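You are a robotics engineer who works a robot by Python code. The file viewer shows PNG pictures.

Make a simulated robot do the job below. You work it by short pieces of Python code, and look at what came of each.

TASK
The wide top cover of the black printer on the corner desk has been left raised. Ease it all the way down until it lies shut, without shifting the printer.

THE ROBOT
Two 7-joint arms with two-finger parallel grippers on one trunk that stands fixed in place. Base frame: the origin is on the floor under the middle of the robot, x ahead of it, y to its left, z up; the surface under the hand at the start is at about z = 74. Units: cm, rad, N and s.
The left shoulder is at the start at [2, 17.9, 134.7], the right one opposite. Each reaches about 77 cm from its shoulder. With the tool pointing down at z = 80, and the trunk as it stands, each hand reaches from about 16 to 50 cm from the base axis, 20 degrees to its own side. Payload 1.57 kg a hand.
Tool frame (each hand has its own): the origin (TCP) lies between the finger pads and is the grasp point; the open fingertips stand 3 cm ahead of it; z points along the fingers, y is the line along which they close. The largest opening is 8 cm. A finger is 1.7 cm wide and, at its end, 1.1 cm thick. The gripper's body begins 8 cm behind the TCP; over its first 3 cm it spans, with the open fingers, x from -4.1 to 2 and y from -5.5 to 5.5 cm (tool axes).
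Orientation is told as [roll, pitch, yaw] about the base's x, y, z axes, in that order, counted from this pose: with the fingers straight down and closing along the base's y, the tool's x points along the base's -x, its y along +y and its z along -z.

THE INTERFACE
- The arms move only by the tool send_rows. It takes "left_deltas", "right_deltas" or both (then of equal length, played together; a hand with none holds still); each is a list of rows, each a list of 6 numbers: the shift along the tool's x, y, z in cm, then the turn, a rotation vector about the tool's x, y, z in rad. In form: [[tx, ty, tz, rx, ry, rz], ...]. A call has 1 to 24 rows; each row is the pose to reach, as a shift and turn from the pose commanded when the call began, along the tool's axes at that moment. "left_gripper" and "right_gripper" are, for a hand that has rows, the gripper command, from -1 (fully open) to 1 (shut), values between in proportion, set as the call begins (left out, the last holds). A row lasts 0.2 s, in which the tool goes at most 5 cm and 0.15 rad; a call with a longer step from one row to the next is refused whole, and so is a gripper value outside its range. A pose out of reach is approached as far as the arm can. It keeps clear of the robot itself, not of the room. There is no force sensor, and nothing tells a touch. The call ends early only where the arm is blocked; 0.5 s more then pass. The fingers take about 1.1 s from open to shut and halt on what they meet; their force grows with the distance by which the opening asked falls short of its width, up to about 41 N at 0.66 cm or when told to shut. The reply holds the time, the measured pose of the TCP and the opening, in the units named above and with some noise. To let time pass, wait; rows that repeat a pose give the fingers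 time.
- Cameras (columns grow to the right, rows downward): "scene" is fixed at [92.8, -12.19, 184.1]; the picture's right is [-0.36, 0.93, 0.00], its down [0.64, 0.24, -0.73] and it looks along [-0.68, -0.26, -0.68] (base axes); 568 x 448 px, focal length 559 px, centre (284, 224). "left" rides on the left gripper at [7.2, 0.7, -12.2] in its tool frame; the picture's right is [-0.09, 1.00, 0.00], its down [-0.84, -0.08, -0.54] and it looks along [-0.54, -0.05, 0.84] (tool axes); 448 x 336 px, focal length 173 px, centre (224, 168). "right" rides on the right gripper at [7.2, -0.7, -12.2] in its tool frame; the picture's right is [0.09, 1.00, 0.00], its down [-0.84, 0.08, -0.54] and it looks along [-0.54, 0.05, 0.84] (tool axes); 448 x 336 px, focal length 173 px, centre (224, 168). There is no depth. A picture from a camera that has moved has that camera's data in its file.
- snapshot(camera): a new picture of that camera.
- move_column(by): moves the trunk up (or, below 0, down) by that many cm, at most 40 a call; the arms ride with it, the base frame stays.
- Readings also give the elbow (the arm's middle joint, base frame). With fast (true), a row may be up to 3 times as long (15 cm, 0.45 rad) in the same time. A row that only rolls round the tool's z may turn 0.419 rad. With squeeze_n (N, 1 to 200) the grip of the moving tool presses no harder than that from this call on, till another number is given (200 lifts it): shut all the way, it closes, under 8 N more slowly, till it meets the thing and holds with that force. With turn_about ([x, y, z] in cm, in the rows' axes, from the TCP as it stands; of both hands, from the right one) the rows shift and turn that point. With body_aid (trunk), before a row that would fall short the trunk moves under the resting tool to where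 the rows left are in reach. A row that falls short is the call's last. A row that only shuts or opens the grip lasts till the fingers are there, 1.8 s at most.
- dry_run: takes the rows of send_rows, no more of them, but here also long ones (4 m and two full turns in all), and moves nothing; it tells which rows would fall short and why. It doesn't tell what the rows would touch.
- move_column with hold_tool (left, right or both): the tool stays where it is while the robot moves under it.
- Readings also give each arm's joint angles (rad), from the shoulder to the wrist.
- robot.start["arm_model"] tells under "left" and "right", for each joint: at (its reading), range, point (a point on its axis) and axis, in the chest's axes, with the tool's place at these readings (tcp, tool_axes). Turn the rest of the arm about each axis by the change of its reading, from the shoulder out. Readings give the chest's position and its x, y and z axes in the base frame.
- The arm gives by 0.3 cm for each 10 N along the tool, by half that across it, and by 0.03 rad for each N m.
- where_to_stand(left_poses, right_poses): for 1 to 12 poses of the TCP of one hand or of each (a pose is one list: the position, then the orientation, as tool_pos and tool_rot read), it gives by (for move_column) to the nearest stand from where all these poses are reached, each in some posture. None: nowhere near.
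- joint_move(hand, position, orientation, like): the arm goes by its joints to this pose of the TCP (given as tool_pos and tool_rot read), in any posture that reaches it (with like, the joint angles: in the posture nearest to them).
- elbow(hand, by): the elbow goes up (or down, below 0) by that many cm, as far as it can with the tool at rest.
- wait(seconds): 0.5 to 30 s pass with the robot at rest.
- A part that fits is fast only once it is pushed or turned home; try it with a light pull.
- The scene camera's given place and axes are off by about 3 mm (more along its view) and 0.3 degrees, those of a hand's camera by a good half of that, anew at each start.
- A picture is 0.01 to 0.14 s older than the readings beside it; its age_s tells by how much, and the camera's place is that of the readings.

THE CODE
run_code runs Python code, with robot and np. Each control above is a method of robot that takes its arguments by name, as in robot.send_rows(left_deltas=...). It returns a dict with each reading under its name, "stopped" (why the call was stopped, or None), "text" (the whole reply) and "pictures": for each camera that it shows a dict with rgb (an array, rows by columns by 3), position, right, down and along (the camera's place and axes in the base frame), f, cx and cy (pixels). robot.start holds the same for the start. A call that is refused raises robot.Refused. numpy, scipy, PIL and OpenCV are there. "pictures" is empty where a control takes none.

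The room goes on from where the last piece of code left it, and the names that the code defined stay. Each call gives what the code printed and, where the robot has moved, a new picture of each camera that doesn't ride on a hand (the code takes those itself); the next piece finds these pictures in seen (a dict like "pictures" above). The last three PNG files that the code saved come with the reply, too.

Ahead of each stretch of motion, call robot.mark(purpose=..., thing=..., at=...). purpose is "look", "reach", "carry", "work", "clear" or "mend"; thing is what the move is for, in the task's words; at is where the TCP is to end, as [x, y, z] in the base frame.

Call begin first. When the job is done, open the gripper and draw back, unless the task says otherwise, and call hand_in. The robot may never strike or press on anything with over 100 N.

Request:
begin()

```text
The code runs in /workdir/runs/start0.
time_s: 0.0
left_tool_pos: [33.56, -5.39, 140.7]
left_tool_rot: [0.001, 0.001, 0.0]
left_width: 8.01
left_joint angles: [2.079, 0.096, -1.276, 1.33, -1.117, 1.988, -1.731]
left_elbow: [26.99, 17.89, 149.61]
right_tool_pos: [24.07, -32.06, 139.26]
right_tool_rot: [0.0, 0.001, 0.0]
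right_width: 8.0
right_joint angles: [0.195, 2.072, 0.405, 1.929, -0.853, 1.897, -2.604]
right_elbow: [1.57, -42.99, 150.02]
trunk travel left (down, up): [-40.0, 17.0]
chest position: [-0.03, -0.03, 134.74]
chest axes: [[1.0, 0.0, 0.0], [0.0, 1.0, 0.0], [0.0, 0.0, 1.0]]
at 0 s; pictures: scene
```

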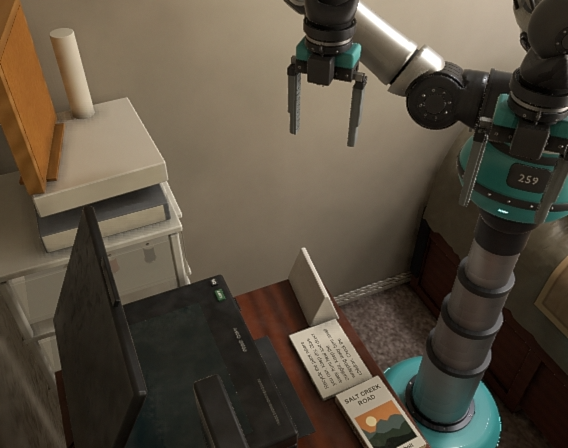

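```python
from PIL import Image
print(robot.start.keys())
print(robot.start['text'])
print(robot.start['arm_model'])
P={}
for c in ['scene','left','right']:
    r=robot.snapshot(camera=c)
    p=r['pictures'][c]; P[c]=p
    print(c,{k:v for k,v in p.items() if k!='rgb'})
    im=Image.fromarray(p['rgb']); im.resize((im.width*2,im.height*2),Image.LANCZOS).save(c+'0.png')
```

```text
dict_keys(['stopped', 'text', 'time_s', 'left_tool_pos', 'left_tool_rot', 'left_width', 'left_joint angles', 'left_elbow', 'right_tool_pos', 'right_tool_rot', 'right_width', 'right_joint angles', 'right_elbow', 'trunk travel left (down, up)', 'chest position', 'chest axes', 'pictures', 'arm_model'])
time_s: 0.0
left_tool_pos: [33.56, -5.39, 140.7]
left_tool_rot: [0.001, 0.001, 0.0]
left_width: 8.01
left_joint angles: [2.079, 0.096, -1.276, 1.33, -1.117, 1.988, -1.731]
left_elbow: [26.99, 17.89, 149.61]
right_tool_pos: [24.07, -32.06, 139.26]
right_tool_rot: [0.0, 0.001, 0.0]
right_width: 8.0
right_joint angles: [0.195, 2.072, 0.405, 1.929, -0.853, 1.897, -2.604]
right_elbow: [1.57, -42.99, 150.02]
trunk travel left (down, up): [-40.0, 17.0]
chest position: [-0.03, -0.03, 134.74]
chest axes: [[1.0, 0.0, 0.0], [0.0, 1.0, 0.0], [0.0, 0.0, 1.0]]
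{'left': {'at': [2.07956, 0.09599, -1.27496, 1.33081, -1.11788, 1.98845, -1.73119], 'range': [[-1.15192, 2.96706], [-0.40143, 2.56563], [-2.56563, 2.56563], [0.03491, 2.51327], [-2.86234, 2.86234], [-2.00713, 2.00713], [-3.00197, 3.00197]], 'point': [[2.0, 11.32, 0.0], [2.0, 17.92, 0.0], [9.59, 18.76, 4.24], [27.14, 18.02, 14.97], [30.83, 11.16, 19.59], [33.51, -5.33, 27.01], [33.51, -5.33, 21.51]], 'axis': [[0.0, -1.0, 0.0], [-0.4871, 0.0, 0.8734], [-0.8693, -0.0958, -0.4849], [0.4903, -0.2901, -0.8218], [-0.1465, 0.9021, -0.4059], [0.9871, 0.1602, -0.0002], [0.0001, 0.0003, 1.0]], 'slides': [False, False, False, False, False, False, False], 'tcp': [33.51, -5.34, 6.01], 'tool_axes': [[-1.0, -0.0005, 0.0001], [-0.0005, 1.0, -0.0003], [-0.0001, -0.0003, -1.0]]}, 'right': {'at': [0.19583, 2.07153, 0.40527, 1.92929, -0.85364, 1.8963, -2.60421], 'range': [[-1.15192, 2.96706], [-0.40143, 2.56563], [-2.56563, 2.56563], [0.03491, 2.51327], [-2.86234, 2.86234], [-2.00713, 2.00713], [-3.00197, 3.00197]], 'point': [[2.0, -11.32, 0.0], [2.0, -17.92, 0.0], [1.18, -25.59, 4.11], [1.64, -42.93, 15.18], [9.22, -40.9, 19.69], [24.1, -32.03, 25.54], [24.1, -32.03, 20.04]], 'axis': [[0.0, -1.0, 0.0], [-0.9809, 0.0, -0.1946], [-0.0934, -0.8772, 0.4709], [-0.5435, 0.4412, 0.7141], [0.8139, 0.485, 0.3199], [-0.5119, 0.8591, 0.0], [0.0001, 0.0, -1.0]], 'slides': [False, False, False, False, False, False, False], 'tcp': [24.1, -32.03, 4.54], 'tool_axes': [[-1.0, 0.0, -0.0001], [0.0, 1.0, 0.0], [0.0001, 0.0, -1.0]]}}
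scene {'position': array([ 92.8 , -12.19, 184.1 ]), 'right': array([-0.3593,  0.9332,  0.    ]), 'down': array([ 0.6363,  0.245 , -0.7315]), 'along': array([-0.6826, -0.2628, -0.6818]), 'f': 559.1, 'cx': 284.0, 'cy': 224.0, 'age_s': 0.056}
left {'position': array([ 26.36,  -4.76, 152.87]), 'right': array([ 9.130e-02,  9.958e-01, -7.000e-04]), 'down': array([ 0.8371, -0.0763,  0.5416]), 'along': array([ 0.5393, -0.0501, -0.8406]), 'f': 173.3, 'cx': 224.0, 'cy': 168.0, 'age_s': 0.035}
right {'position': array([ 16.9 , -32.69, 151.38]), 'right': array([-9.240e-02,  9.957e-01,  3.000e-04]), 'down': array([0.8366, 0.0774, 0.5424]), 'along': array([ 0.5401,  0.0503, -0.8401]), 'f': 173.3, 'cx': 224.0, 'cy': 168.0, 'age_s': 0.038}
at 0 s; pictures: scene0.png, left0.png, right0.png
```

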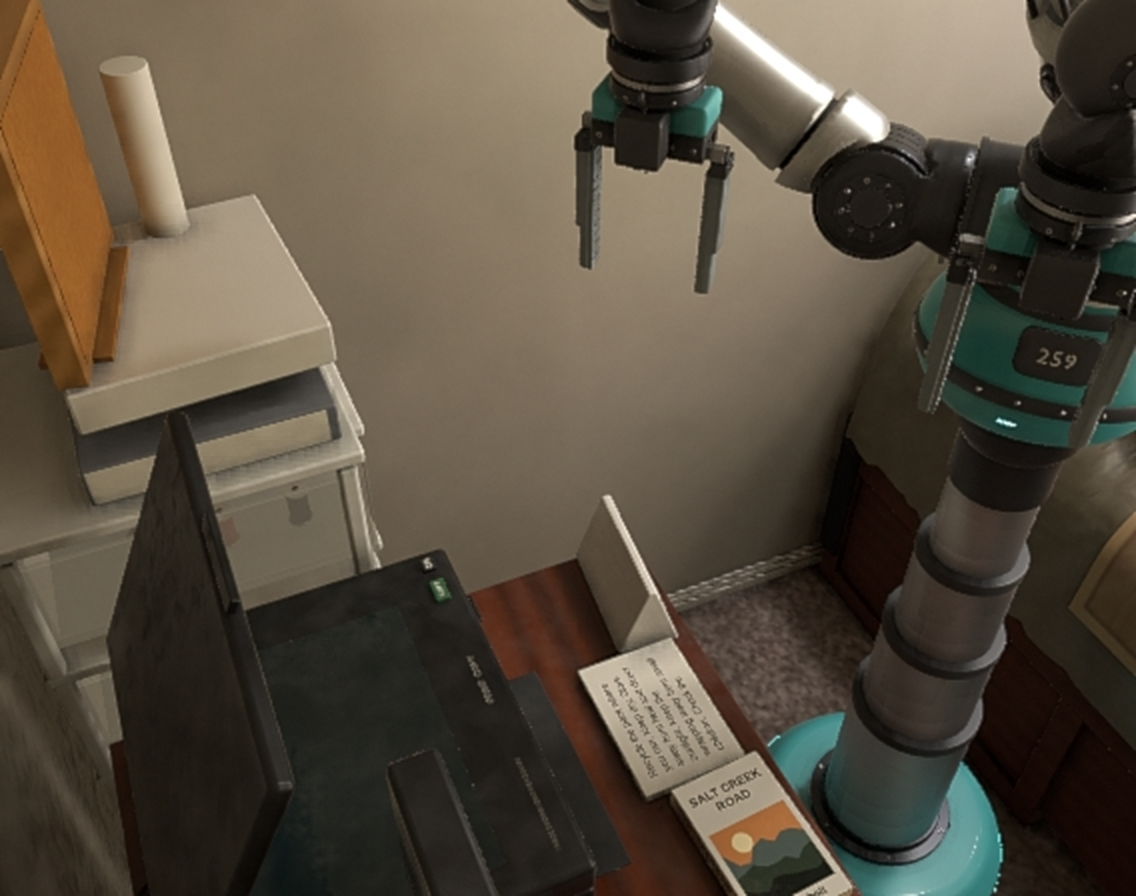

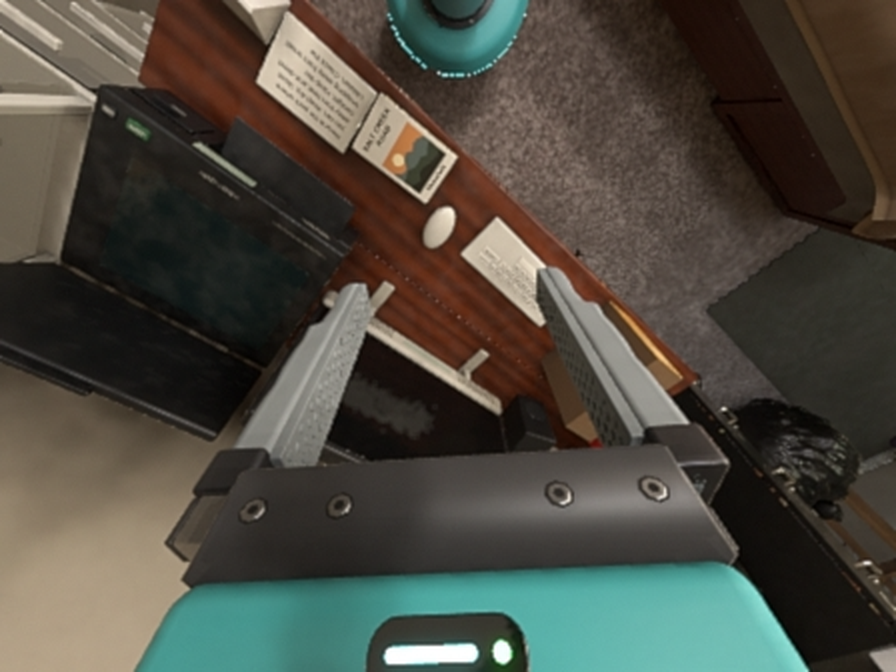

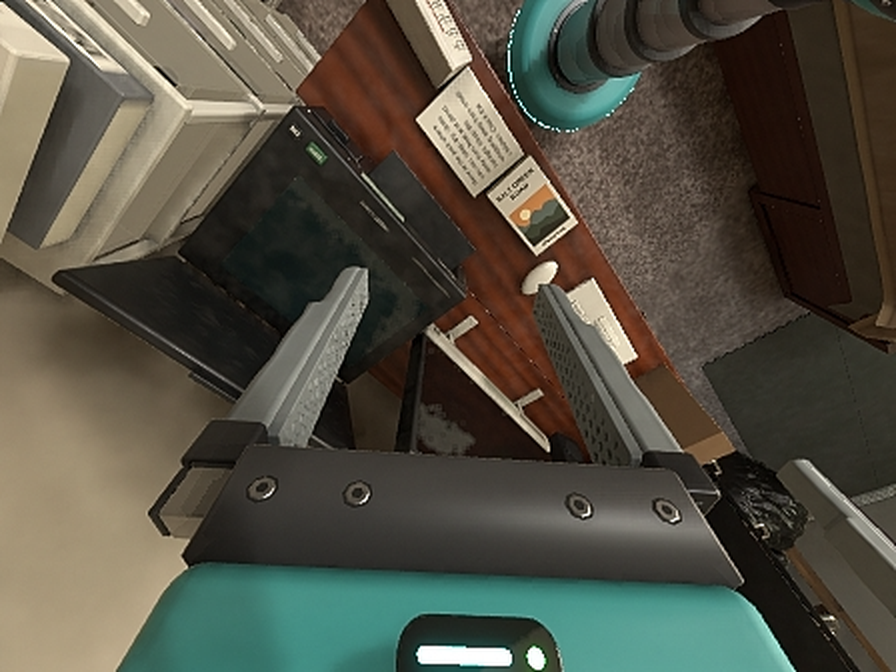

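```python
import cv2
from PIL import ImageDraw
def avg(c,n=6):
    rs=[robot.snapshot(camera=c)['pictures'][c] for i in range(n)]
    p=dict(rs[-1]); p['rgb']=np.mean([r['rgb'].astype(float) for r in rs],0)
    for k in ['position','right','down','along']: p[k]=np.mean([r[k] for r in rs],0)
    return p
def crop(p,box,s,name,g=0.55,pts=None,step=20):
    a=(255*(np.asarray(p['rgb'],float)/255)**g).clip(0,255).astype(np.uint8)
    x0,y0,x1,y1=box
    im=Image.fromarray(a[y0:y1,x0:x1]).resize(((x1-x0)*s,(y1-y0)*s),Image.BICUBIC)
    d=ImageDraw.Draw(im)
    for x in range((x0//step+1)*step,x1,step):
        d.line([((x-x0+.5)*s,0),((x-x0+.5)*s,8)],fill='yellow'); d.text(((x-x0+.5)*s+2,8),str(x),fill='yellow')
    for y in range((y0//step+1)*step,y1,step):
        d.line([(0,(y-y0+.5)*s),(8,(y-y0+.5)*s)],fill='yellow'); d.text((10,(y-y0+.5)*s-4),str(y),fill='yellow')
    if pts is not None:
        for u,v in pts:
            X,Y=(u-x0+.5)*s,(v-y0+.5)*s
            d.ellipse([X-3,Y-3,X+3,Y+3],outline='red')
    im.save(name)
P={c:avg(c) for c in ['scene','left','right']}
crop(P['scene'],(30,180,330,448),4,'a.png')
crop(P['left'],(0,20,220,240),5,'b.png')
crop(P['right'],(10,30,260,240),5,'c.png')
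```

```text
at 0 s; pictures: a.png, b.png, c.png
```

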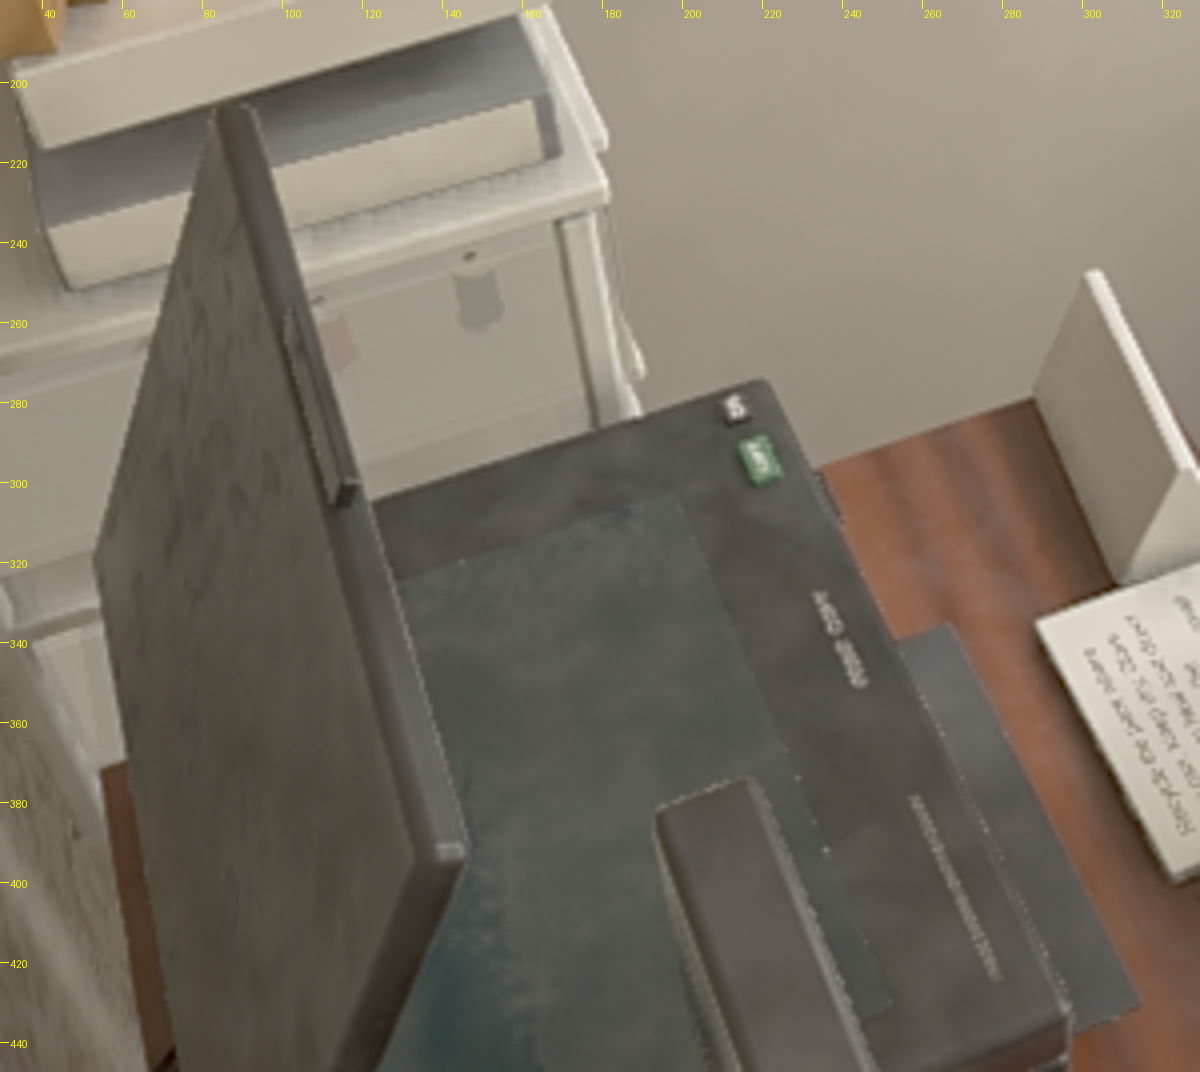

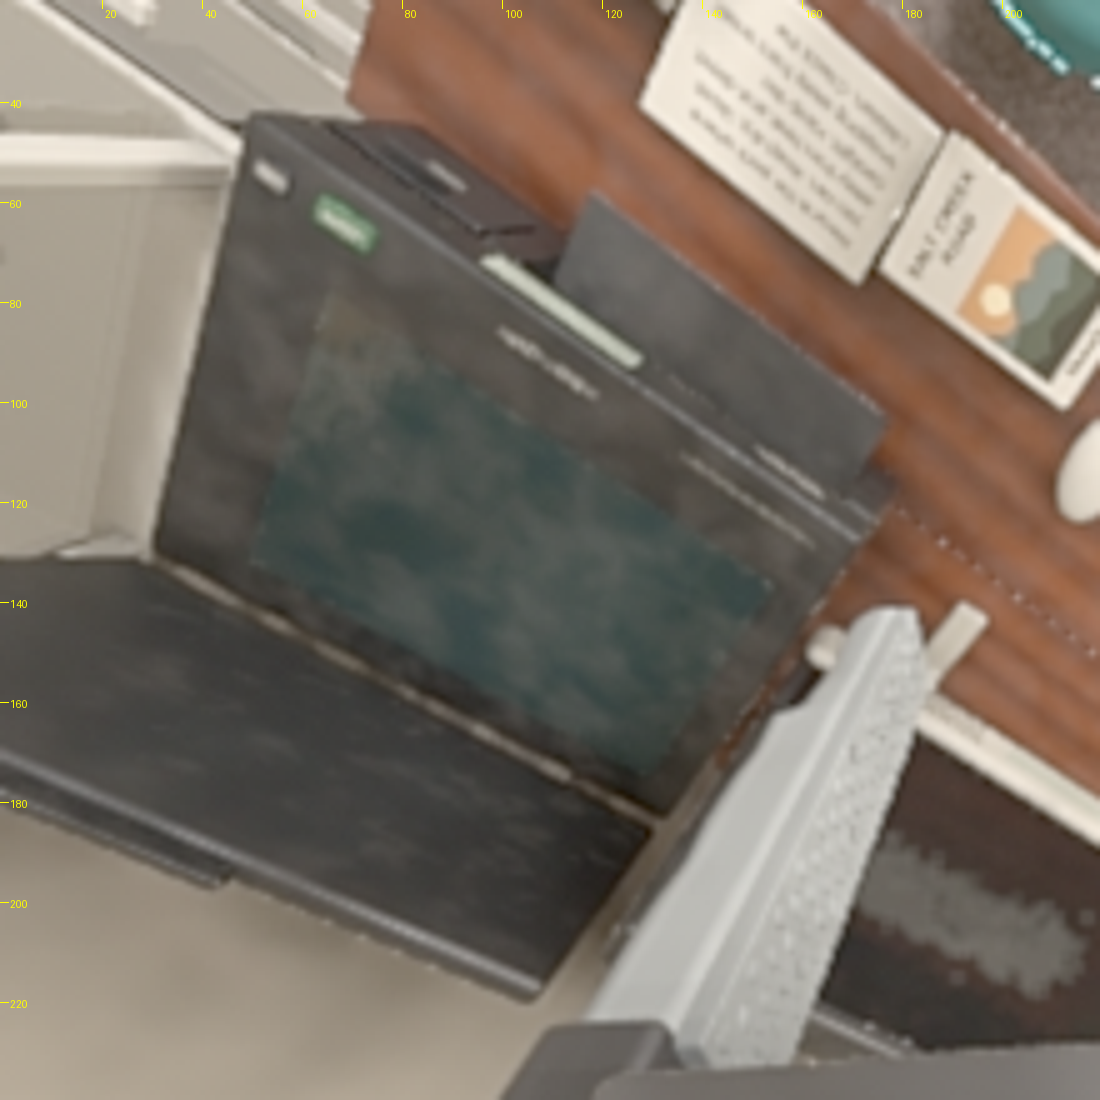

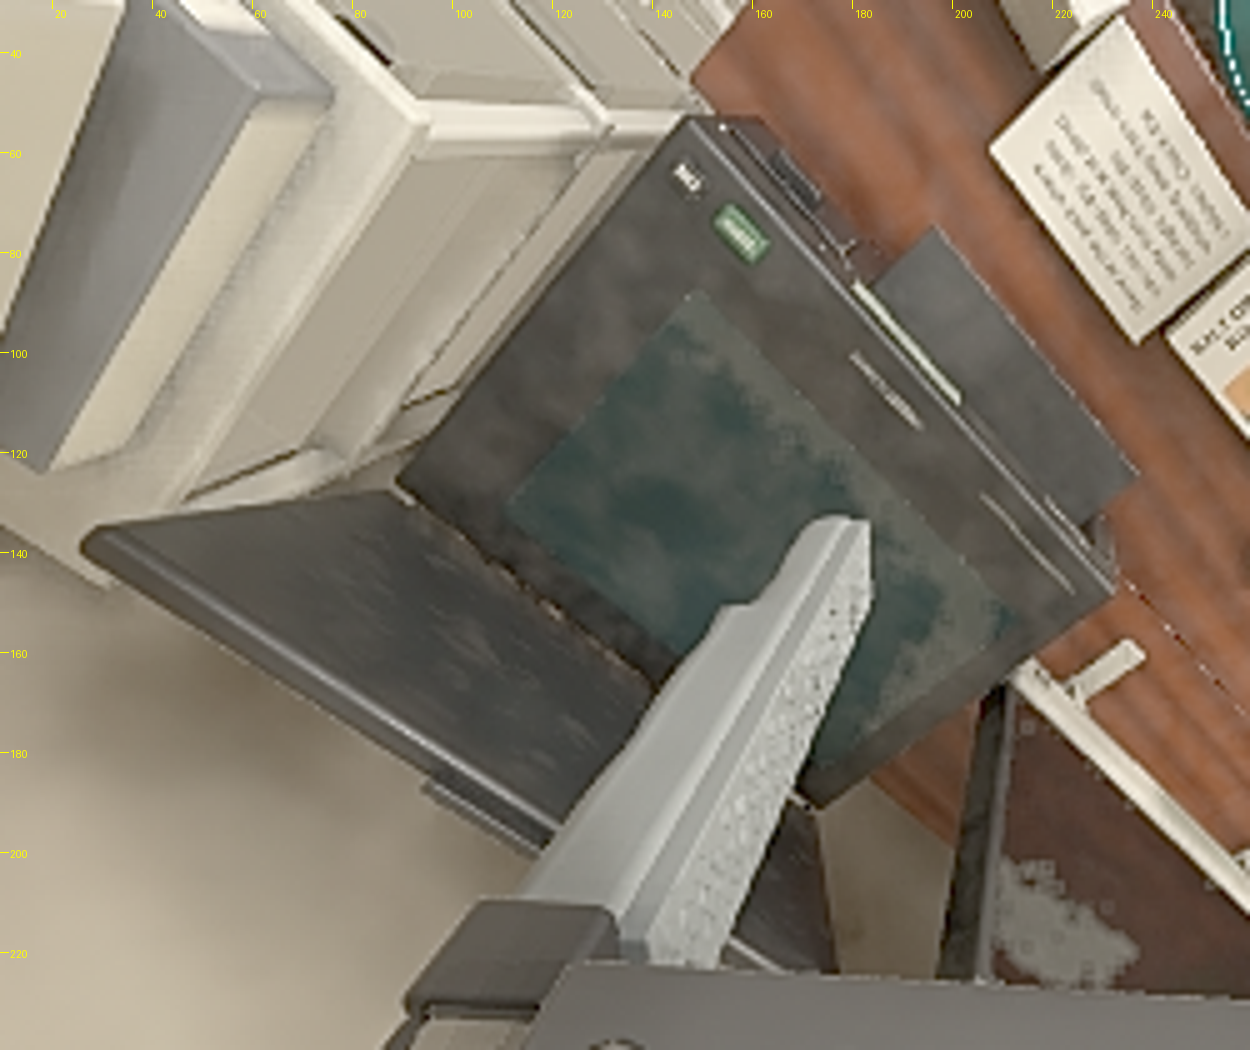

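```python
np.set_printoptions(precision=2,suppress=True)
def ray(p,uv):
    d=p['along']+p['right']*(uv[0]-p['cx'])/p['f']+p['down']*(uv[1]-p['cy'])/p['f']
    return np.array(p['position']),d/np.linalg.norm(d)
def proj(p,X):
    d=np.asarray(X)-p['position']; z=d@p['along']
    return np.stack([p['cx']+p['f']*(d@p['right'])/z,p['cy']+p['f']*(d@p['down'])/z],-1)
def tri(obs):
    A=np.zeros((3,3));b=np.zeros(3)
    for p,uv in obs:
        o,d=ray(p,uv);M=np.eye(3)-np.outer(d,d);A+=M;b+=M@o
    X=np.linalg.solve(A,b)
    return X,[np.round(proj(p,X)-uv,1) for p,uv in obs]
S=lambda x,y:(P['scene'],np.array([30+x/4,180+y/4]))
L=lambda x,y:(P['left'],np.array([x/5,20+y/5]))
R=lambda x,y:(P['right'],np.array([10+x/5,30+y/5]))
pts={'A':[S(766,379),L(250,116),R(686,117)],'B':[S(1070,1010),L(862,541),R(1114,592)],
'green':[S(759,461),L(345,223),R(741,234)],'on':[S(736,408),L(271,177),R(687,179)],
'C':[L(153,553),R(397,480)],'D':[L(665,818),R(820,808)],
'lidfar':[S(240,106),R(88,540)],'lidnear':[S(462,850),L(538,988)],
'hnear':[S(345,490),L(222,882)],'hfar':[S(290,312),R(425,790)],
'glassA':[S(678,492),L(330,287),R(695,288)],'glassB':[S(892,1003),L(775,582),R(1018,615)],
'trayA':[S(947,622),L(597,190),R(936,226)],'trayB':[S(1143,1003),L(887,418),R(1140,474)],
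'paper':[S(1036,622),L(640,103),R(990,150)],
'lidhingeNear':[L(652,830),R(812,812)],'lidhingeFar':[L(150,562),R(390,490)],
}
X={}
for k,o in pts.items():
    X[k],e=tri(o);print(k,X[k],e)
```

```text
A [ 18.41 -55.94  89.16] [array([ 0.4, -0.6]), array([1.3, 0.2]), array([-1. ,  0.2])]
B [ 47.51 -26.63  88.99] [array([2.2, 0.5]), array([-0.2, -0. ]), array([-0.8,  0.2])]
green [ 24.27 -53.34  89.48] [array([ 1.2, -0.1]), array([1. , 0.6]), array([-1.2, -0.3])]
on [ 21.54 -56.13  89.83] [array([ 0.8, -0.3]), array([1.1, 0.5]), array([-1.1, -0.1])]
C [ 42.97 -79.66  90.08] [array([ 0.2, -0.7]), array([-0.3,  0.7])]
D [ 71.37 -50.81  90.03] [array([-0.,  0.]), array([ 0., -0.])]
lidfar [ 34.81 -71.81 117.94] [array([0.1, 0.2]), array([-0.2,  0. ])]
lidnear [ 63.27 -43.01 117.65] [array([0.6, 0.8]), array([-0.5,  0.1])]
hnear [ 52.6  -54.26 119.01] [array([0.3, 0.6]), array([-0.5,  0.1])]
hfar [ 45.97 -60.96 119.45] [array([1. , 0.9]), array([-1.1,  0.3])]
glassA [ 27.67 -56.63  89.26] [array([ 0.8, -0.1]), array([0.8, 0.9]), array([-0.8, -0.6])]
glassB [ 50.15 -34.15  89.17] [array([2. , 0.5]), array([-0.1,  0.1]), array([-0.8,  0.1])]
trayA [ 23.62 -42.44  79.05] [array([2.4, 0.6]), array([-0. ,  0.7]), array([-1.3, -0.4])]
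trayB [ 40.96 -25.01  79.11] [array([ 2. , -0.7]), array([0.7, 0.4]), array([-1.4, -0. ])]
paper [ 18.63 -39.05  74.63] [array([ 1.7, -0.4]), array([0.8, 0.9]), array([-1.3, -0.3])]
lidhingeNear [ 71.35 -51.38  91.19] [array([ 0.2, -0.7]), array([-0.3,  0.7])]
lidhingeFar [ 43.64 -80.22  90.27] [array([ 0.1, -0.5]), array([-0.2,  0.5])]
at 0 s; pictures: none, as the robot has not moved
```

```python
P['scene']=avg('scene',12)
crop(P['scene'],(70,195,160,315),9,'a.png',g=0.5,step=10)
crop(P['scene'],(100,360,170,448),10,'b.png',g=0.5,step=10)
crop(P['right'],(150,0,330,240),4,'c.png',g=0.7)
U=np.array([1,1,0])/2**.5; W=np.array([1,-1,0])/2**.5; Z=np.array([0,0,1.])
def pf(X): X=np.asarray(X); return np.stack([X@U,X@W,X@Z],-1)
for k in X: print(k,pf(X[k]))
def onz(p,uv,z):
    o,d=ray(p,uv); return o+d*(z-o[2])/d[2]
# standing card
for k,o in {'cardtopnear':[S(1190,468),(P['right'],np.array([436/2,84/2]))]}.items():
    x,e=tri(o);print(k,x,pf(x),e)
for uv in [(289,280),(311,326),(338,319)]:
    x=onz(P['scene'],uv,74);print(uv,x,pf(x))
```

```text
A [-26.53  52.57  89.16]
B [14.77 52.43 88.99]
green [-20.55  54.88  89.48]
on [-24.46  54.92  89.83]
C [-25.94  86.71  90.08]
D [14.54 86.4  90.03]
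lidfar [-26.17  75.39 117.94]
lidnear [ 14.33  75.15 117.65]
hnear [ -1.17  75.56 119.01]
hfar [-10.6   75.61 119.45]
glassA [-20.48  59.61  89.26]
glassB [11.32 59.61 89.17]
trayA [-13.3   46.71  79.05]
trayB [11.28 46.65 79.11]
paper [-14.44  40.78  74.63]
lidhingeNear [14.12 86.79 91.19]
lidhingeFar [-25.87  87.58  90.27]
cardtopnear [ 13.13 -33.61  85.08] [-14.48  33.05  85.08] [array([-5.6, -0.7]), array([ 4.1, -0.7])]
(289, 280) [  2.09 -45.71  74.  ] [-30.85  33.8   74.  ]
(311, 326) [ 13.95 -35.56  74.  ] [-15.28  35.01  74.  ]
(338, 319) [  9.59 -30.09  74.  ] [-14.49  28.06  74.  ]
at 0 s; pictures: a.png, b.png, c.png
```

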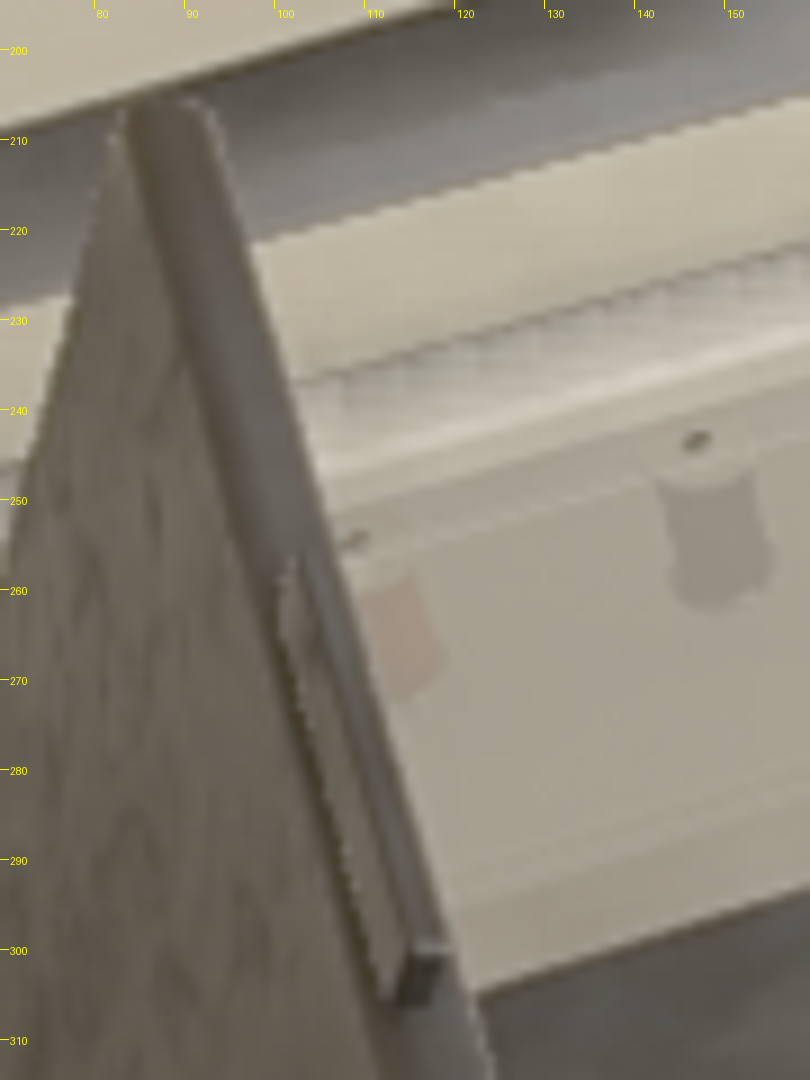

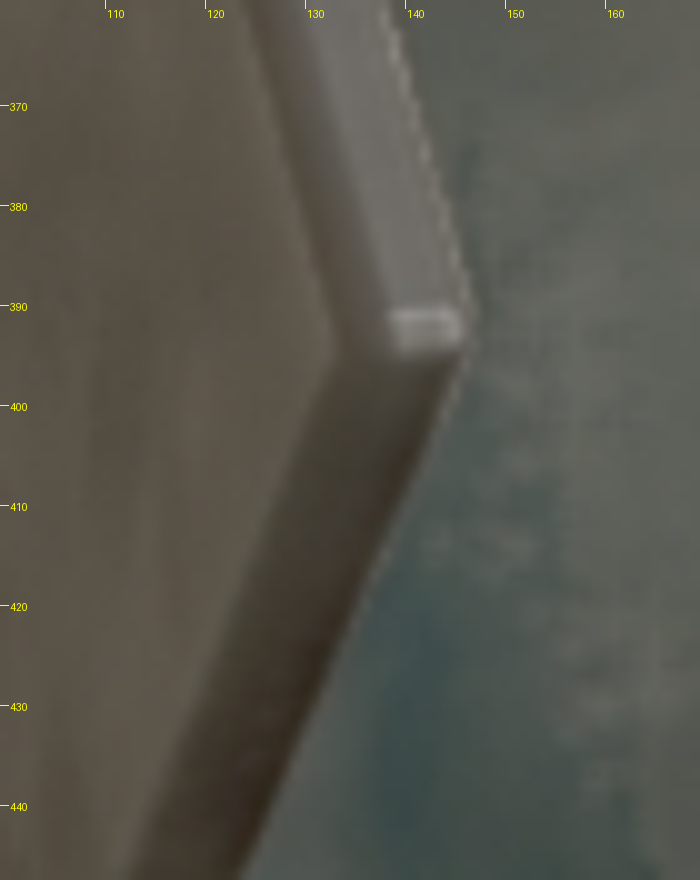

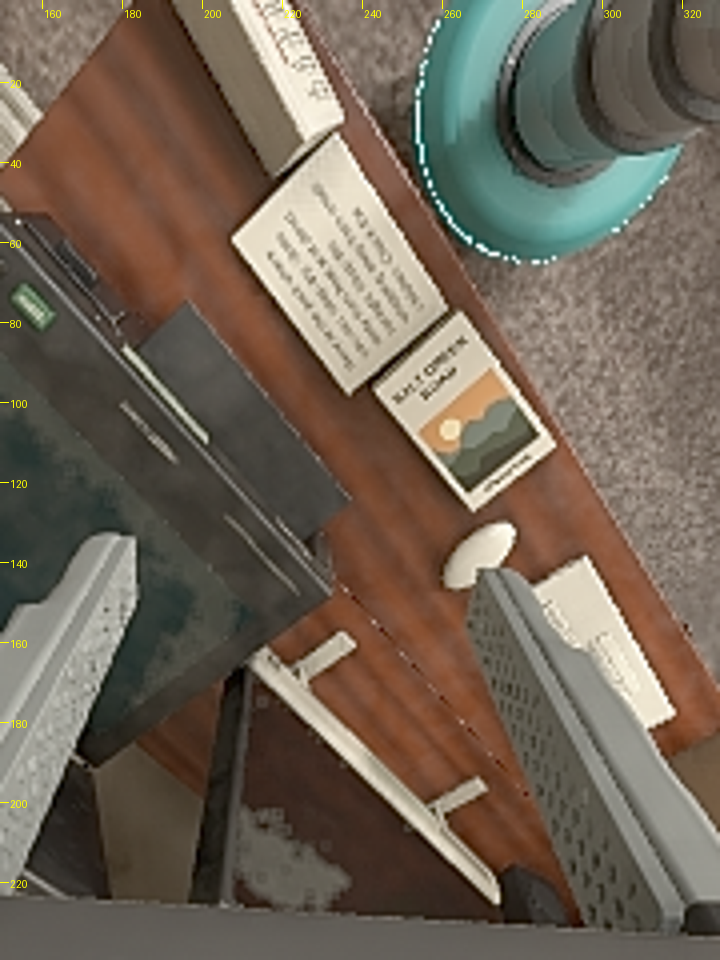

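```python
def onu(p,uv,u):
    o,d=ray(p,uv); return pf(o+d*(u-o@U)/(d@U))
s=P['scene']
for k,uv,u in [('outer near',(133.5,394),14.3),('inner near',(147.5,392),14.3),('outer low',(113,447),14.3),('inner low',(124,447),14.3),
 ('tab o tip',(115.5,300),-1.2),('tab i tip',(119.5,299.7),-1.2),('tab o base',(113.7,306.5),-1.2),('tab i base',(117.5,306.3),-1.2),
 ('far outer',(83.5,207),-26.2),('far inner',(93.5,206.5),-26.2),('far hinge outer',(53.5,320),-26.2),('A',(221.5,274.75),-26.4),('B',(297.5,432.5),14.6)]:
    print(k,onu(s,uv,u))
from scipy.spatial.transform import Rotation as Rot
from scipy.optimize import least_squares
R0=np.array([[-1,0,0],[0,1,0],[0,0,-1.]]).T
def rpy2R(r): return Rot.from_euler('xyz',r).as_matrix()@R0
def R2rpy(Rm): return Rot.from_matrix(Rm@R0.T).as_euler('xyz')
am=robot.start['arm_model']['right']; chest=np.array(robot.start['chest position'])
def fk(q,full=False):
    Rm=np.eye(3);t=np.zeros(3);pts=[]
    for i in range(7):
        p=np.array(am['point'][i]);a=np.array(am['axis'][i]);a=a/np.linalg.norm(a)
        pts.append(Rm@p+t+chest)
        Ri=Rot.from_rotvec(a*(q[i]-am['at'][i])).as_matrix()
        t=t+Rm@(p-Ri@p);Rm=Rm@Ri
    o=(Rm@np.array(am['tcp'])+t+chest, Rm@np.array(am['tool_axes']).T)
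    return o+(np.array(pts),) if full else o
lo,hi=np.array(am['range']).T
def ik(p,Rm,q0,wq=0.02):
    def f(q):
        a,b=fk(q);return np.r_[a-p,20*Rot.from_matrix(b@Rm.T).as_rotvec(),wq*(q-q0)]
    r=least_squares(f,np.clip(q0,lo+.051,hi-.051),bounds=(lo+.05,hi-.05));return r.x,np.linalg.norm(r.fun[:6])
def bf(u,w,z): return u*U+w*W+z*Z
def toolR(phi,sg=1):
    z=W*np.cos(phi)-Z*np.sin(phi);x=sg*U;return np.array([x,np.cross(z,x),z]).T
Hw,Hz=86.8,89.5
for sg in [1,-1]:
    q=np.array(am['at'])
    print('sg',sg)
    for th in [68,60,50,40,30,20,10,0]:
        t=np.radians(th);r=32.5
        p=bf(-6,Hw-r*np.cos(t)+np.sin(t),Hz+r*np.sin(t)+np.cos(t))
        q,e=ik(p,toolR(t,sg),q)
        print(th,p,q,round(e,2),fk(q,True)[2][3])
```

```text
outer near [ 14.3   76.66 118.46]
inner near [ 14.3   74.93 117.76]
outer low [ 14.3   81.54 107.69]
inner low [ 14.3   80.22 106.55]
tab o tip [ -1.2   75.58 119.71]
tab i tip [ -1.2   75.03 119.5 ]
tab o base [ -1.2   76.1  118.45]
tab i base [ -1.2   75.58 118.24]
far outer [-26.2   76.49 118.22]
far inner [-26.2   74.83 117.75]
far hinge outer [-26.2   88.79  91.93]
A [-26.4   52.72  89.17]
B [14.6  52.78 89.16]
sg 1
68 [ 49.18 -57.67 120.01] [-0.99  2.32  0.22  0.77 -0.78  0.97 -1.18] 0.0 [ 20.4  -38.89 143.57]
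60 [ 46.26 -54.74 118.15] [-0.67  2.4  -0.19  1.36 -0.95  0.52 -0.8 ] 0.0 [ 17.24 -37.98 149.64]
50 [ 42.9  -51.39 115.04] [-0.48  2.13 -0.11  1.78 -2.07  0.69  0.08] 0.0 [ 11.43 -42.82 146.9 ]
40 [ 39.98 -48.47 111.16] [-0.53  1.89 -0.06  2.03 -2.65  1.    0.43] 0.0 [  8.98 -45.62 141.16]
30 [ 37.59 -46.07 106.62] [-1.04  2.52 -0.15  2.09 -2.81  1.17  1.38] 1.66 [ 23.55 -35.35 144.11]
20 [ 35.78 -44.27 101.56] [-1.1   2.45 -0.07  2.13 -2.81  1.28  1.35] 5.71 [ 23.21 -36.58 142.33]
10 [ 34.63 -43.11  96.13] [-1.1   2.39 -0.05  2.14 -2.81  1.26  1.3 ] 11.9 [ 22.12 -37.96 141.78]
0 [ 34.15 -42.64  90.5 ] [-1.1   2.33 -0.03  2.12 -2.81  1.21  1.25] 18.26 [ 20.99 -39.22 141.2 ]
sg -1
68 [ 49.18 -57.67 120.01] [-0.69  2.52 -0.4   1.51 -1.79  0.11 -2.95] 8.32 [ 18.67 -35.91 150.7 ]
60 [ 46.26 -54.74 118.15] [-0.64  2.52 -0.38  1.62 -1.8   0.2  -2.95] 4.14 [ 17.78 -35.86 151.63]
50 [ 42.9  -51.39 115.04] [-0.57  2.42 -0.3   1.78 -2.09  0.41 -2.77] 0.0 [ 15.68 -37.89 151.19]
40 [ 39.98 -48.47 111.16] [-0.59  2.13 -0.17  2.03 -2.68  0.88 -2.43] 0.0 [ 12.74 -42.82 145.77]
30 [ 37.59 -46.07 106.62] [-1.04  2.52 -0.15  2.09 -2.81  1.17 -1.77] 1.66 [ 23.55 -35.35 144.11]
20 [ 35.78 -44.27 101.56] [-1.1   2.45 -0.07  2.13 -2.81  1.28 -1.79] 5.71 [ 23.21 -36.58 142.33]
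10 [ 34.63 -43.11  96.13] [-1.1   2.39 -0.05  2.14 -2.81  1.26 -1.85] 11.9 [ 22.12 -37.96 141.78]
0 [ 34.15 -42.64  90.5 ] [-1.1   2.33 -0.03  2.12 -2.81  1.21 -1.9 ] 18.26 [ 21.   -39.22 141.2 ]
at 0 s; pictures: none, as the robot has not moved
```

```python
H=np.array([88.5,90.2]); UC=-5.9
def lidpt(th,r,n,u=None):
    u=UC if u is None else u
    return bf(u,H[0]-r*np.cos(th)+n*np.sin(th),H[1]+r*np.sin(th)+n*np.cos(th))
def pose(thd,phid,rt=29.2,n=0,sg=1,u=None):
    Rm=toolR(np.radians(phid),sg)
    return lidpt(np.radians(thd),rt,n,u)-3*Rm[:,2],Rm
rng=np.random.default_rng(0)
for th,ph in [(65,55),(30,40),(5,30),(0,40)]:
    p,Rm=pose(th,ph); print(th,ph,p)
    sols=[]
    for i in range(14):
        q,e=ik(p,Rm,rng.uniform(lo+.1,hi-.1))
        if e<.05: sols.append(q)
    for q in sols[:8]: print('   ',q,fk(q,True)[2][3],round(min((q-lo).min(),(hi-q).min()),2))
def cur(r=None):
    r=r or robot.snapshot(camera='right')
    return np.array(r['right_tool_pos']),rpy2R(r['right_tool_rot'])
def rows(p0,R0_,poses):
    return [list(map(float,np.r_[R0_.T@(p-p0),Rot.from_matrix(R0_.T@Rm).as_rotvec()])) for p,Rm in poses]
p0,Rc=np.array(robot.start['right_tool_pos']),rpy2R(robot.start['right_tool_rot'])
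for sg in [1,-1]:
    ps=[pose(65,55,rt=37,sg=sg)]+[pose(t,30+25*t/65,sg=sg) for t in [65,55,45,35,25,15,5,0]]
    r=robot.dry_run(right_deltas=rows(p0,Rc,ps)); print(sg,r['text'])
```

```text
65 55 [ 48.46 -56.81 119.12]
    [ 0.98  0.4   0.62  1.26  2.81  1.61 -1.68] [ 25.08 -30.73 122.14] 0.05
    [ 0.8   0.81  0.07  1.26 -2.81  1.61 -1.2 ] [ 18.28 -39.2  122.97] 0.05
    [-0.88  2.    0.58  1.26  1.44 -0.92  2.51] [ 13.79 -43.85 141.49] 0.28
    [ 2.03  0.2   2.17  1.26 -1.9  -0.6   0.95] [ 27.83 -26.06 145.78] 0.4
    [ 0.81  0.93 -0.11  1.26 -2.64  1.56 -1.08] [ 16.64 -41.16 124.63] 0.22
    [ 1.04  1.19 -0.73  1.26 -2.27  1.37 -0.85] [ 13.93 -44.26 130.18] 0.59
    [ 1.73  1.27 -1.73  1.26 -1.97  1.15 -0.71] [ 13.12 -44.97 136.08] 0.83
    [ 1.52  0.08  1.44  1.26  1.99  1.16 -2.16] [ 30.76 -23.02 133.55] 0.48
30 40 [ 38.9  -47.24 106.73]
    [-0.8   2.01 -0.    2.03  0.34 -0.99 -2.41] [ 12.88 -44.29 141.33] 0.35
    [ 1.25  1.51 -1.78  2.03 -2.81  1.14  0.25] [  6.22 -46.83 132.73] 0.05
    [ 0.71 -0.35  1.21  2.03 -0.32 -1.16  0.93] [ 21.04 -10.41 113.87] 0.05
    [ 1.4  -0.35  1.94  2.03 -0.32 -0.93  0.15] [ 29.66 -10.41 129.04] 0.05
    [-0.02  0.4   0.4   2.03 -0.01 -1.37  2.09] [  3.91 -30.32 108.3 ] 0.48
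    [-1.1   1.69  0.52  2.03 -2.8   1.11  0.35] [  7.47 -46.69 134.77] 0.05
    [ 1.35  1.5  -1.88  2.03 -2.81  1.14  0.26] [  6.31 -46.83 132.89] 0.05
5 30 [ 36.   -44.34  94.24]
    [-0.05 -0.2   0.69  1.81 -0.22 -0.59  1.69] [  2.56 -13.99 105.76] 0.2
    [-0.32  0.61 -0.04  1.81 -0.47 -0.97  2.95] [ -2.95 -34.5  111.12] 0.05
    [ 0.02  1.11 -0.8   1.81  2.81  1.21  0.42] [  4.21 -43.18 120.09] 0.05
    [ 0.04 -0.29  0.83  1.81 -0.12 -0.57  1.45] [  4.92 -11.58 106.34] 0.11
    [ 0.02  1.11 -0.8   1.81  2.81  1.21  0.42] [  4.21 -43.18 120.09] 0.05
    [ 1.33 -0.14  2.52  1.81  0.46 -1.02 -0.68] [ 29.62 -15.44 125.51] 0.05
    [-0.15 -0.07  0.55  1.81  2.81  0.64 -1.17] [  0.14 -17.31 105.55] 0.05
0 40 [ 36.13 -44.48  92.13]
    [ 0.26 -0.35  1.06  1.77 -0.09 -0.75  1.17] [ 10.51 -10.24 107.84] 0.05
    [-0.26  0.76 -0.15  1.77 -0.19 -1.03  2.95] [ -0.72 -37.74 113.36] 0.05
    [ 1.07 -0.35  2.08  1.77  0.17 -0.79 -0.04] [ 26.03 -10.24 119.99] 0.05
    [ 1.37  1.07 -2.52  1.77  0.05 -1.11 -2.15] [ 16.55 -42.77 129.5 ] 0.05
    [ 0.26 -0.35  1.06  1.77 -0.09 -0.75  1.17] [ 10.51 -10.24 107.84] 0.05
    [-0.26  0.76 -0.15  1.77 -0.19 -1.03  2.95] [ -0.72 -37.74 113.36] 0.05
1 right hand would fall short: row 7, 8, 9 (row 7: joint 5 at its end (1 is at the shoulder); short by 5.3 cm and 0.07 rad; another posture of the arm reaches the last pose; with body_aid the robot looks for a place from which the rows are in reach)
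-1 right hand would fall short: row 1, 2, 3, 4, 5, 6, 7, 8, 9 (row 1: joint 6, 7 at its end (1 is at the shoulder); short by 21.8 cm and 0.628 rad; another posture of the arm reaches the last pose; with body_aid the robot looks for a place from which the rows are in reach)
at 0 s; pictures: scene
```

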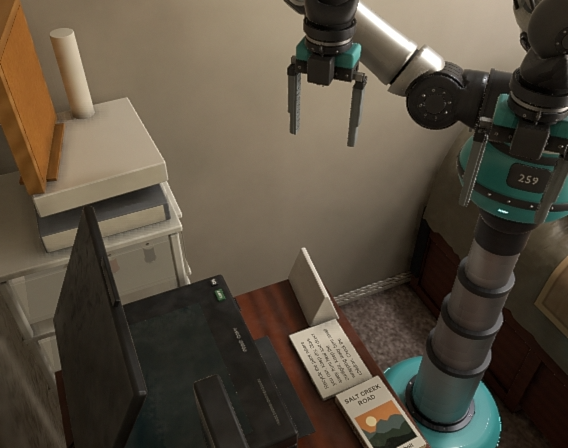

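```python
from scipy.spatial.transform import Slerp
def track(ps,q0,dz,verbose=False):
    # simple local tracking with a mild joint-limit avoidance
    q=q0.copy();out=[]
    for p,Rm in ps:
        def f(qq):
            a,b=fk(qq);m=np.minimum(qq-lo,hi-qq)
            return np.r_[a+[0,0,dz]-p,20*Rot.from_matrix(b@Rm.T).as_rotvec(),0.05*(qq-q),0.08*np.maximum(0,0.5-m)]
        r=least_squares(f,np.clip(q,lo+.021,hi-.021),bounds=(lo+.02,hi-.02),max_nfev=40);q=r.x
        out.append((q.copy(),np.linalg.norm(r.fun[:6]),min((q-lo).min(),(hi-q).min()),fk(q,True)[2][3]+[0,0,dz]))
    return out
def interp(a,b,n):
    sl=Slerp([0,1],Rot.from_matrix([a[1],b[1]]))
    return [(a[0]+(b[0]-a[0])*t,sl(t).as_matrix()) for t in np.linspace(0,1,n+1)[1:]]
q0=np.array(am['at'])
for dz in [0,-12,-18,-24]:
  for pe in [30,42]:
    ps=interp((p0+[0,0,dz],Rc),pose(65,55,rt=36),8)+[pose(t,pe+(55-pe)*t/65) for t in [65,55,45,35,25,15,7,0]]
    o=track(ps,q0,dz)
    print(dz,pe,'err',np.round(max(x[1] for x in o),2),'margins',np.array([x[2] for x in o]),'\n   q65',o[8][0],'qend',o[-1][0],'elb',o[-1][3])
for uv in [(340,303),(410,277)]:
    x=onz(P['scene'],uv,0);print(uv,x,pf(x))
print(pf(tri([(P['scene'],np.array([181.,226])),R(430,122)])[0]))
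```

```text
0 30 err 9.46 margins [0.29 0.43 0.49 0.5  0.5  0.49 0.46 0.41 0.41 0.53 0.56 0.25 0.02 0.02
 0.02 0.02] 
   q65 [-0.74  2.15  0.22  1.26 -1.47  0.74 -0.63] qend [-1.13  2.17  0.03  1.97 -2.84  0.91  1.03] elb [ 18.1  -41.95 139.19]
0 42 err 6.39 margins [0.29 0.43 0.49 0.5  0.5  0.49 0.46 0.41 0.41 0.5  0.61 0.45 0.2  0.02
 0.02 0.02] 
   q65 [-0.74  2.15  0.22  1.26 -1.47  0.74 -0.63] qend [-1.13  2.11  0.05  1.91 -2.84  0.77  0.95] elb [ 16.88 -42.82 138.62]
-12 30 err 3.6 margins [0.26 0.37 0.43 0.45 0.44 0.43 0.4  0.34 0.4  0.56 0.67 0.44 0.31 0.02
 0.02 0.02] 
   q65 [-0.59  2.17  0.39  1.12 -1.4   1.06 -0.84] qend [ 1.78  1.23 -2.55  2.08 -2.84  1.39  0.66] elb [ 13.5  -44.84 122.74]
-12 42 err 0.3 margins [0.26 0.37 0.43 0.45 0.44 0.43 0.4  0.34 0.4  0.53 0.66 0.52 0.38 0.31
 0.12 0.02] 
   q65 [-0.59  2.17  0.39  1.12 -1.4   1.06 -0.84] qend [ 1.88  1.45 -2.55  2.11 -2.84  1.18  0.43] elb [  7.67 -46.64 122.1 ]
-18 30 err 1.03 margins [0.24 0.35 0.39 0.41 0.4  0.38 0.34 0.27 0.35 0.56 0.64 0.47 0.29 0.14
 0.02 0.02] 
   q65 [-0.61  2.22  0.54  0.95 -1.38  1.22 -0.97] qend [-0.91  2.55 -0.22  2.26 -2.84  1.23  1.41] elb [ 22.49 -34.8  129.04]
-18 42 err 0.0 margins [0.24 0.35 0.39 0.41 0.4  0.38 0.34 0.27 0.35 0.52 0.68 0.54 0.39 0.28
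 0.24 0.11] 
   q65 [-0.61  2.22  0.54  0.95 -1.38  1.22 -0.97] qend [-0.51  1.39  0.19  2.23 -2.75  1.35  0.  ] elb [  2.09 -46.69 111.25]
-24 30 err 0.8 margins [0.23 0.32 0.35 0.35 0.34 0.31 0.25 0.11 0.23 0.49 0.55 0.45 0.32 0.18
 0.11 0.02] 
   q65 [-0.69  2.34  0.67  0.64 -1.34  1.36 -1.14] qend [-1.13  1.48  0.83  2.36 -2.84  1.44  0.13] elb [  2.26 -47.14 108.76]
-24 42 err 0.0 margins [0.23 0.32 0.35 0.35 0.34 0.31 0.25 0.11 0.23 0.45 0.57 0.48 0.39 0.29
 0.23 0.22] 
   q65 [-0.69  2.34  0.67  0.64 -1.34  1.36 -1.14] qend [-0.52  1.34  0.45  2.29 -2.59  1.49 -0.17] elb [  1.55 -46.61 104.85]
(340, 303) [-54.61 -43.78   0.  ] [-69.57  -7.66   0.  ]
(410, 277) [-79.56 -19.36   0.  ] [-69.95 -42.57   0.  ]
[-31.27  58.7  102.05]
at 0 s; pictures: none, as the robot has not moved
```

```python
def pose(thd,phid,rt=29.2,n=0,psi=0,u=None):
    Rm=toolR(np.radians(phid),1)@Rot.from_euler('y',psi,degrees=True).as_matrix()
    return lidpt(np.radians(thd),rt,n,u)-3*Rm[:,2],Rm
print(pf(pose(0,30,psi=20)[1][:,2]))
for psi in [15,25,35]:
  for pe in [30,42]:
    ps=[pose(65,55,rt=36,psi=psi)]+[pose(t,pe+(55-pe)*t/65,psi=psi) for t in [65,55,45,35,25,15,7,0]]
    r=robot.dry_run(right_deltas=rows(p0,Rc,ps)); print(psi,pe,r['text'][:170])
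    for dz in [0,-12,-18]:
        o=track(interp((p0+[0,0,dz],Rc),ps[0],8)+ps[1:],q0,dz)
        print('   ',dz,'err',np.round(max(x[1] for x in o),2),'margins',np.array([x[2] for x in o[7:]]),'qend',o[-1][0])
```

```text
[ 0.34  0.81 -0.47]
15 30 every row is in reach
    0 err 4.88 margins [0.5  0.54 0.49 0.56 0.09 0.02 0.02 0.02 0.14] qend [-0.22  0.02  0.63  1.69 -2.72  0.47 -1.73]
    -12 err 4.69 margins [0.41 0.47 0.53 0.49 0.45 0.21 0.02 0.02 0.02] qend [ 2.14  2.06 -2.55  2.12 -2.84  0.67 -0.28]
    -18 err 1.84 margins [0.35 0.42 0.63 0.6  0.48 0.3  0.09 0.02 0.02] qend [ 2.39  2.29 -2.55  2.25 -2.84  0.87 -0.55]
15 42 every row is in reach
    0 err 0.0 margins [0.5  0.54 0.55 0.66 0.36 0.02 0.02 0.02 0.02] qend [-0.3   0.32  0.44  1.75 -2.84  0.72 -1.2 ]
    -12 err 1.14 margins [0.41 0.47 0.56 0.5  0.53 0.39 0.18 0.02 0.02] qend [ 2.02  1.81 -2.55  2.1  -2.84  0.77  0.04]
    -18 err 0.0 margins [0.35 0.42 0.61 0.61 0.53 0.39 0.29 0.2  0.02] qend [ 0.97  1.79 -1.5   2.22 -2.84  0.79  0.25]
25 30 every row is in reach
    0 err 0.0 margins [0.63 0.54 0.59 0.52 0.51 0.36 0.27 0.3  0.38] qend [-0.43  0.4   0.37  1.6  -2.48  0.24 -1.49]
    -12 err 0.0 margins [0.45 0.52 0.53 0.38 0.22 0.28 0.35 0.4  0.49] qend [-0.43  1.72 -0.62  2.03 -0.69 -0.87 -1.98]
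    -18 err 0.0 margins [0.4  0.47 0.73 0.58 0.49 0.36 0.16 0.02 0.02] qend [ 2.3   2.28 -2.54  2.18 -2.84  0.61 -0.53]
25 42 every row is in reach
    0 err 0.0 margins [0.63 0.54 0.62 0.54 0.5  0.51 0.39 0.34 0.35] qend [-0.45  0.6   0.3   1.66 -2.51  0.45 -1.15]
    -12 err 0.0 margins [0.45 0.52 0.54 0.44 0.28 0.24 0.35 0.43 0.49] qend [-0.55  1.95 -0.55  2.03 -0.62 -0.69 -1.71]
    -18 err 0.0 margins [0.4  0.47 0.56 0.48 0.4  0.44 0.35 0.24 0.05] qend [ 1.41  1.89 -1.92  2.15 -2.82  0.5   0.08]
35 30 every row is in reach
    0 err 0.0 margins [0.77 0.41 0.45 0.43 0.45 0.48 0.5  0.54 0.64] qend [-0.51  0.86 -0.02  1.46 -2.12 -0.18 -1.36]
    -12 err 0.0 margins [0.52 0.58 0.55 0.51 0.52 0.5  0.47 0.52 0.61] qend [ 0.59  1.67 -1.6   1.9  -1.1  -0.67 -1.72]
    -18 err 0.0 margins [0.44 0.5  0.57 0.48 0.43 0.43 0.39 0.4  0.46] qend [ 0.44  1.85 -1.37  2.06 -1.01 -0.61 -1.74]
35 42 every row is in reach
    0 err 0.0 margins [0.77 0.41 0.47 0.44 0.44 0.47 0.5  0.56 0.65] qend [-0.5   0.76  0.21  1.51 -1.65  0.25 -1.82]
    -12 err 0.0 margins [0.52 0.58 0.56 0.51 0.51 0.56 0.52 0.54 0.61] qend [ 0.71  1.74 -1.59  1.9  -1.03 -0.36 -1.64]
    -18 err 0.0 margins [0.44 0.5  0.61 0.52 0.46 0.44 0.45 0.45 0.48] qend [ 0.46  1.91 -1.27  2.03 -0.94 -0.31 -1.62]
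at 0 s; pictures: scene
```

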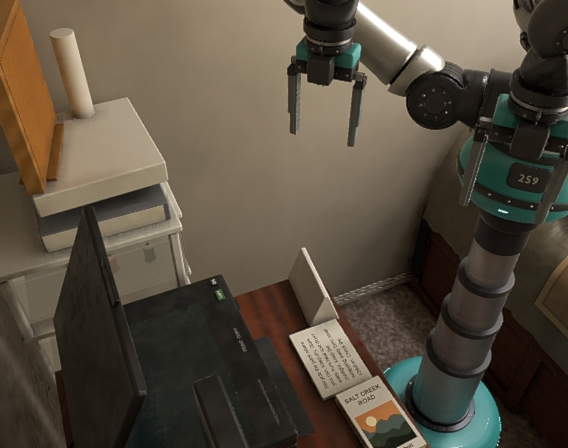

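```python
PSI=20
def ease(n,a=0.25):
    t=(np.arange(n)+.5)/n; v=np.minimum(1,np.minimum(t,1-t)/a); return np.cumsum(v)/v.sum()
def between(a,b,ts):
    sl=Slerp([0,1],Rot.from_matrix([a[1],b[1]]))
    return [(a[0]+(b[0]-a[0])*t,sl(min(t,1)).as_matrix()) for t in ts]
cmd=(p0,Rc)
tgt=pose(65.3,56,rt=35.5,psi=PSI)
ps=between(cmd,tgt,ease(22,0.15))
rw=rows(*cmd,ps)
print(np.linalg.norm(rw[-1][3:]), tgt[0])
d=robot.dry_run(right_deltas=rw); print(d['text'])
if 'every row' in d['text']:
    robot.mark(purpose='reach',thing='top cover of the printer',at=[float(v) for v in tgt[0]])
    r=robot.send_rows(right_deltas=rw,right_gripper=0.15); print(r['text']); cmd=tgt
    P1={c:avg(c) for c in ['scene','left','right']}
    crop(P1['right'],(0,0,448,336),3,'a.png',g=0.6,step=40)
    crop(P1['scene'],(30,100,330,400),4,'b.png',g=0.6)
```

```text
2.302806703027114 [ 46.08 -55.87 124.79]
every row is in reach
time_s: 4.9
left_tool_pos: [33.54, -5.39, 140.71]
left_tool_rot: [0.001, 0.001, 0.0]
left_width: 8.01
left_joint angles: [2.082, 0.094, -1.274, 1.326, -1.117, 1.991, -1.733]
left_elbow: [26.99, 17.89, 149.61]
right_tool_pos: [46.19, -55.69, 124.78]
right_tool_rot: [0.625, 0.29, -2.153]
right_width: 3.39
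right_joint angles: [-0.302, 1.852, 0.182, 1.34, -1.309, 0.829, -1.052]
right_elbow: [7.49, -45.93, 142.05]
right joints allow a turn about the tool's z of: [5.236, -1.92]
trunk travel left (down, up): [-40.0, 17.0]
chest position: [-0.09, -0.01, 134.54]
chest axes: [[1.0, 0.0, 0.0001], [0.0, 1.0, 0.0], [-0.0001, 0.0, 1.0]]
at 5 s; pictures: scene, a.png, b.png
```

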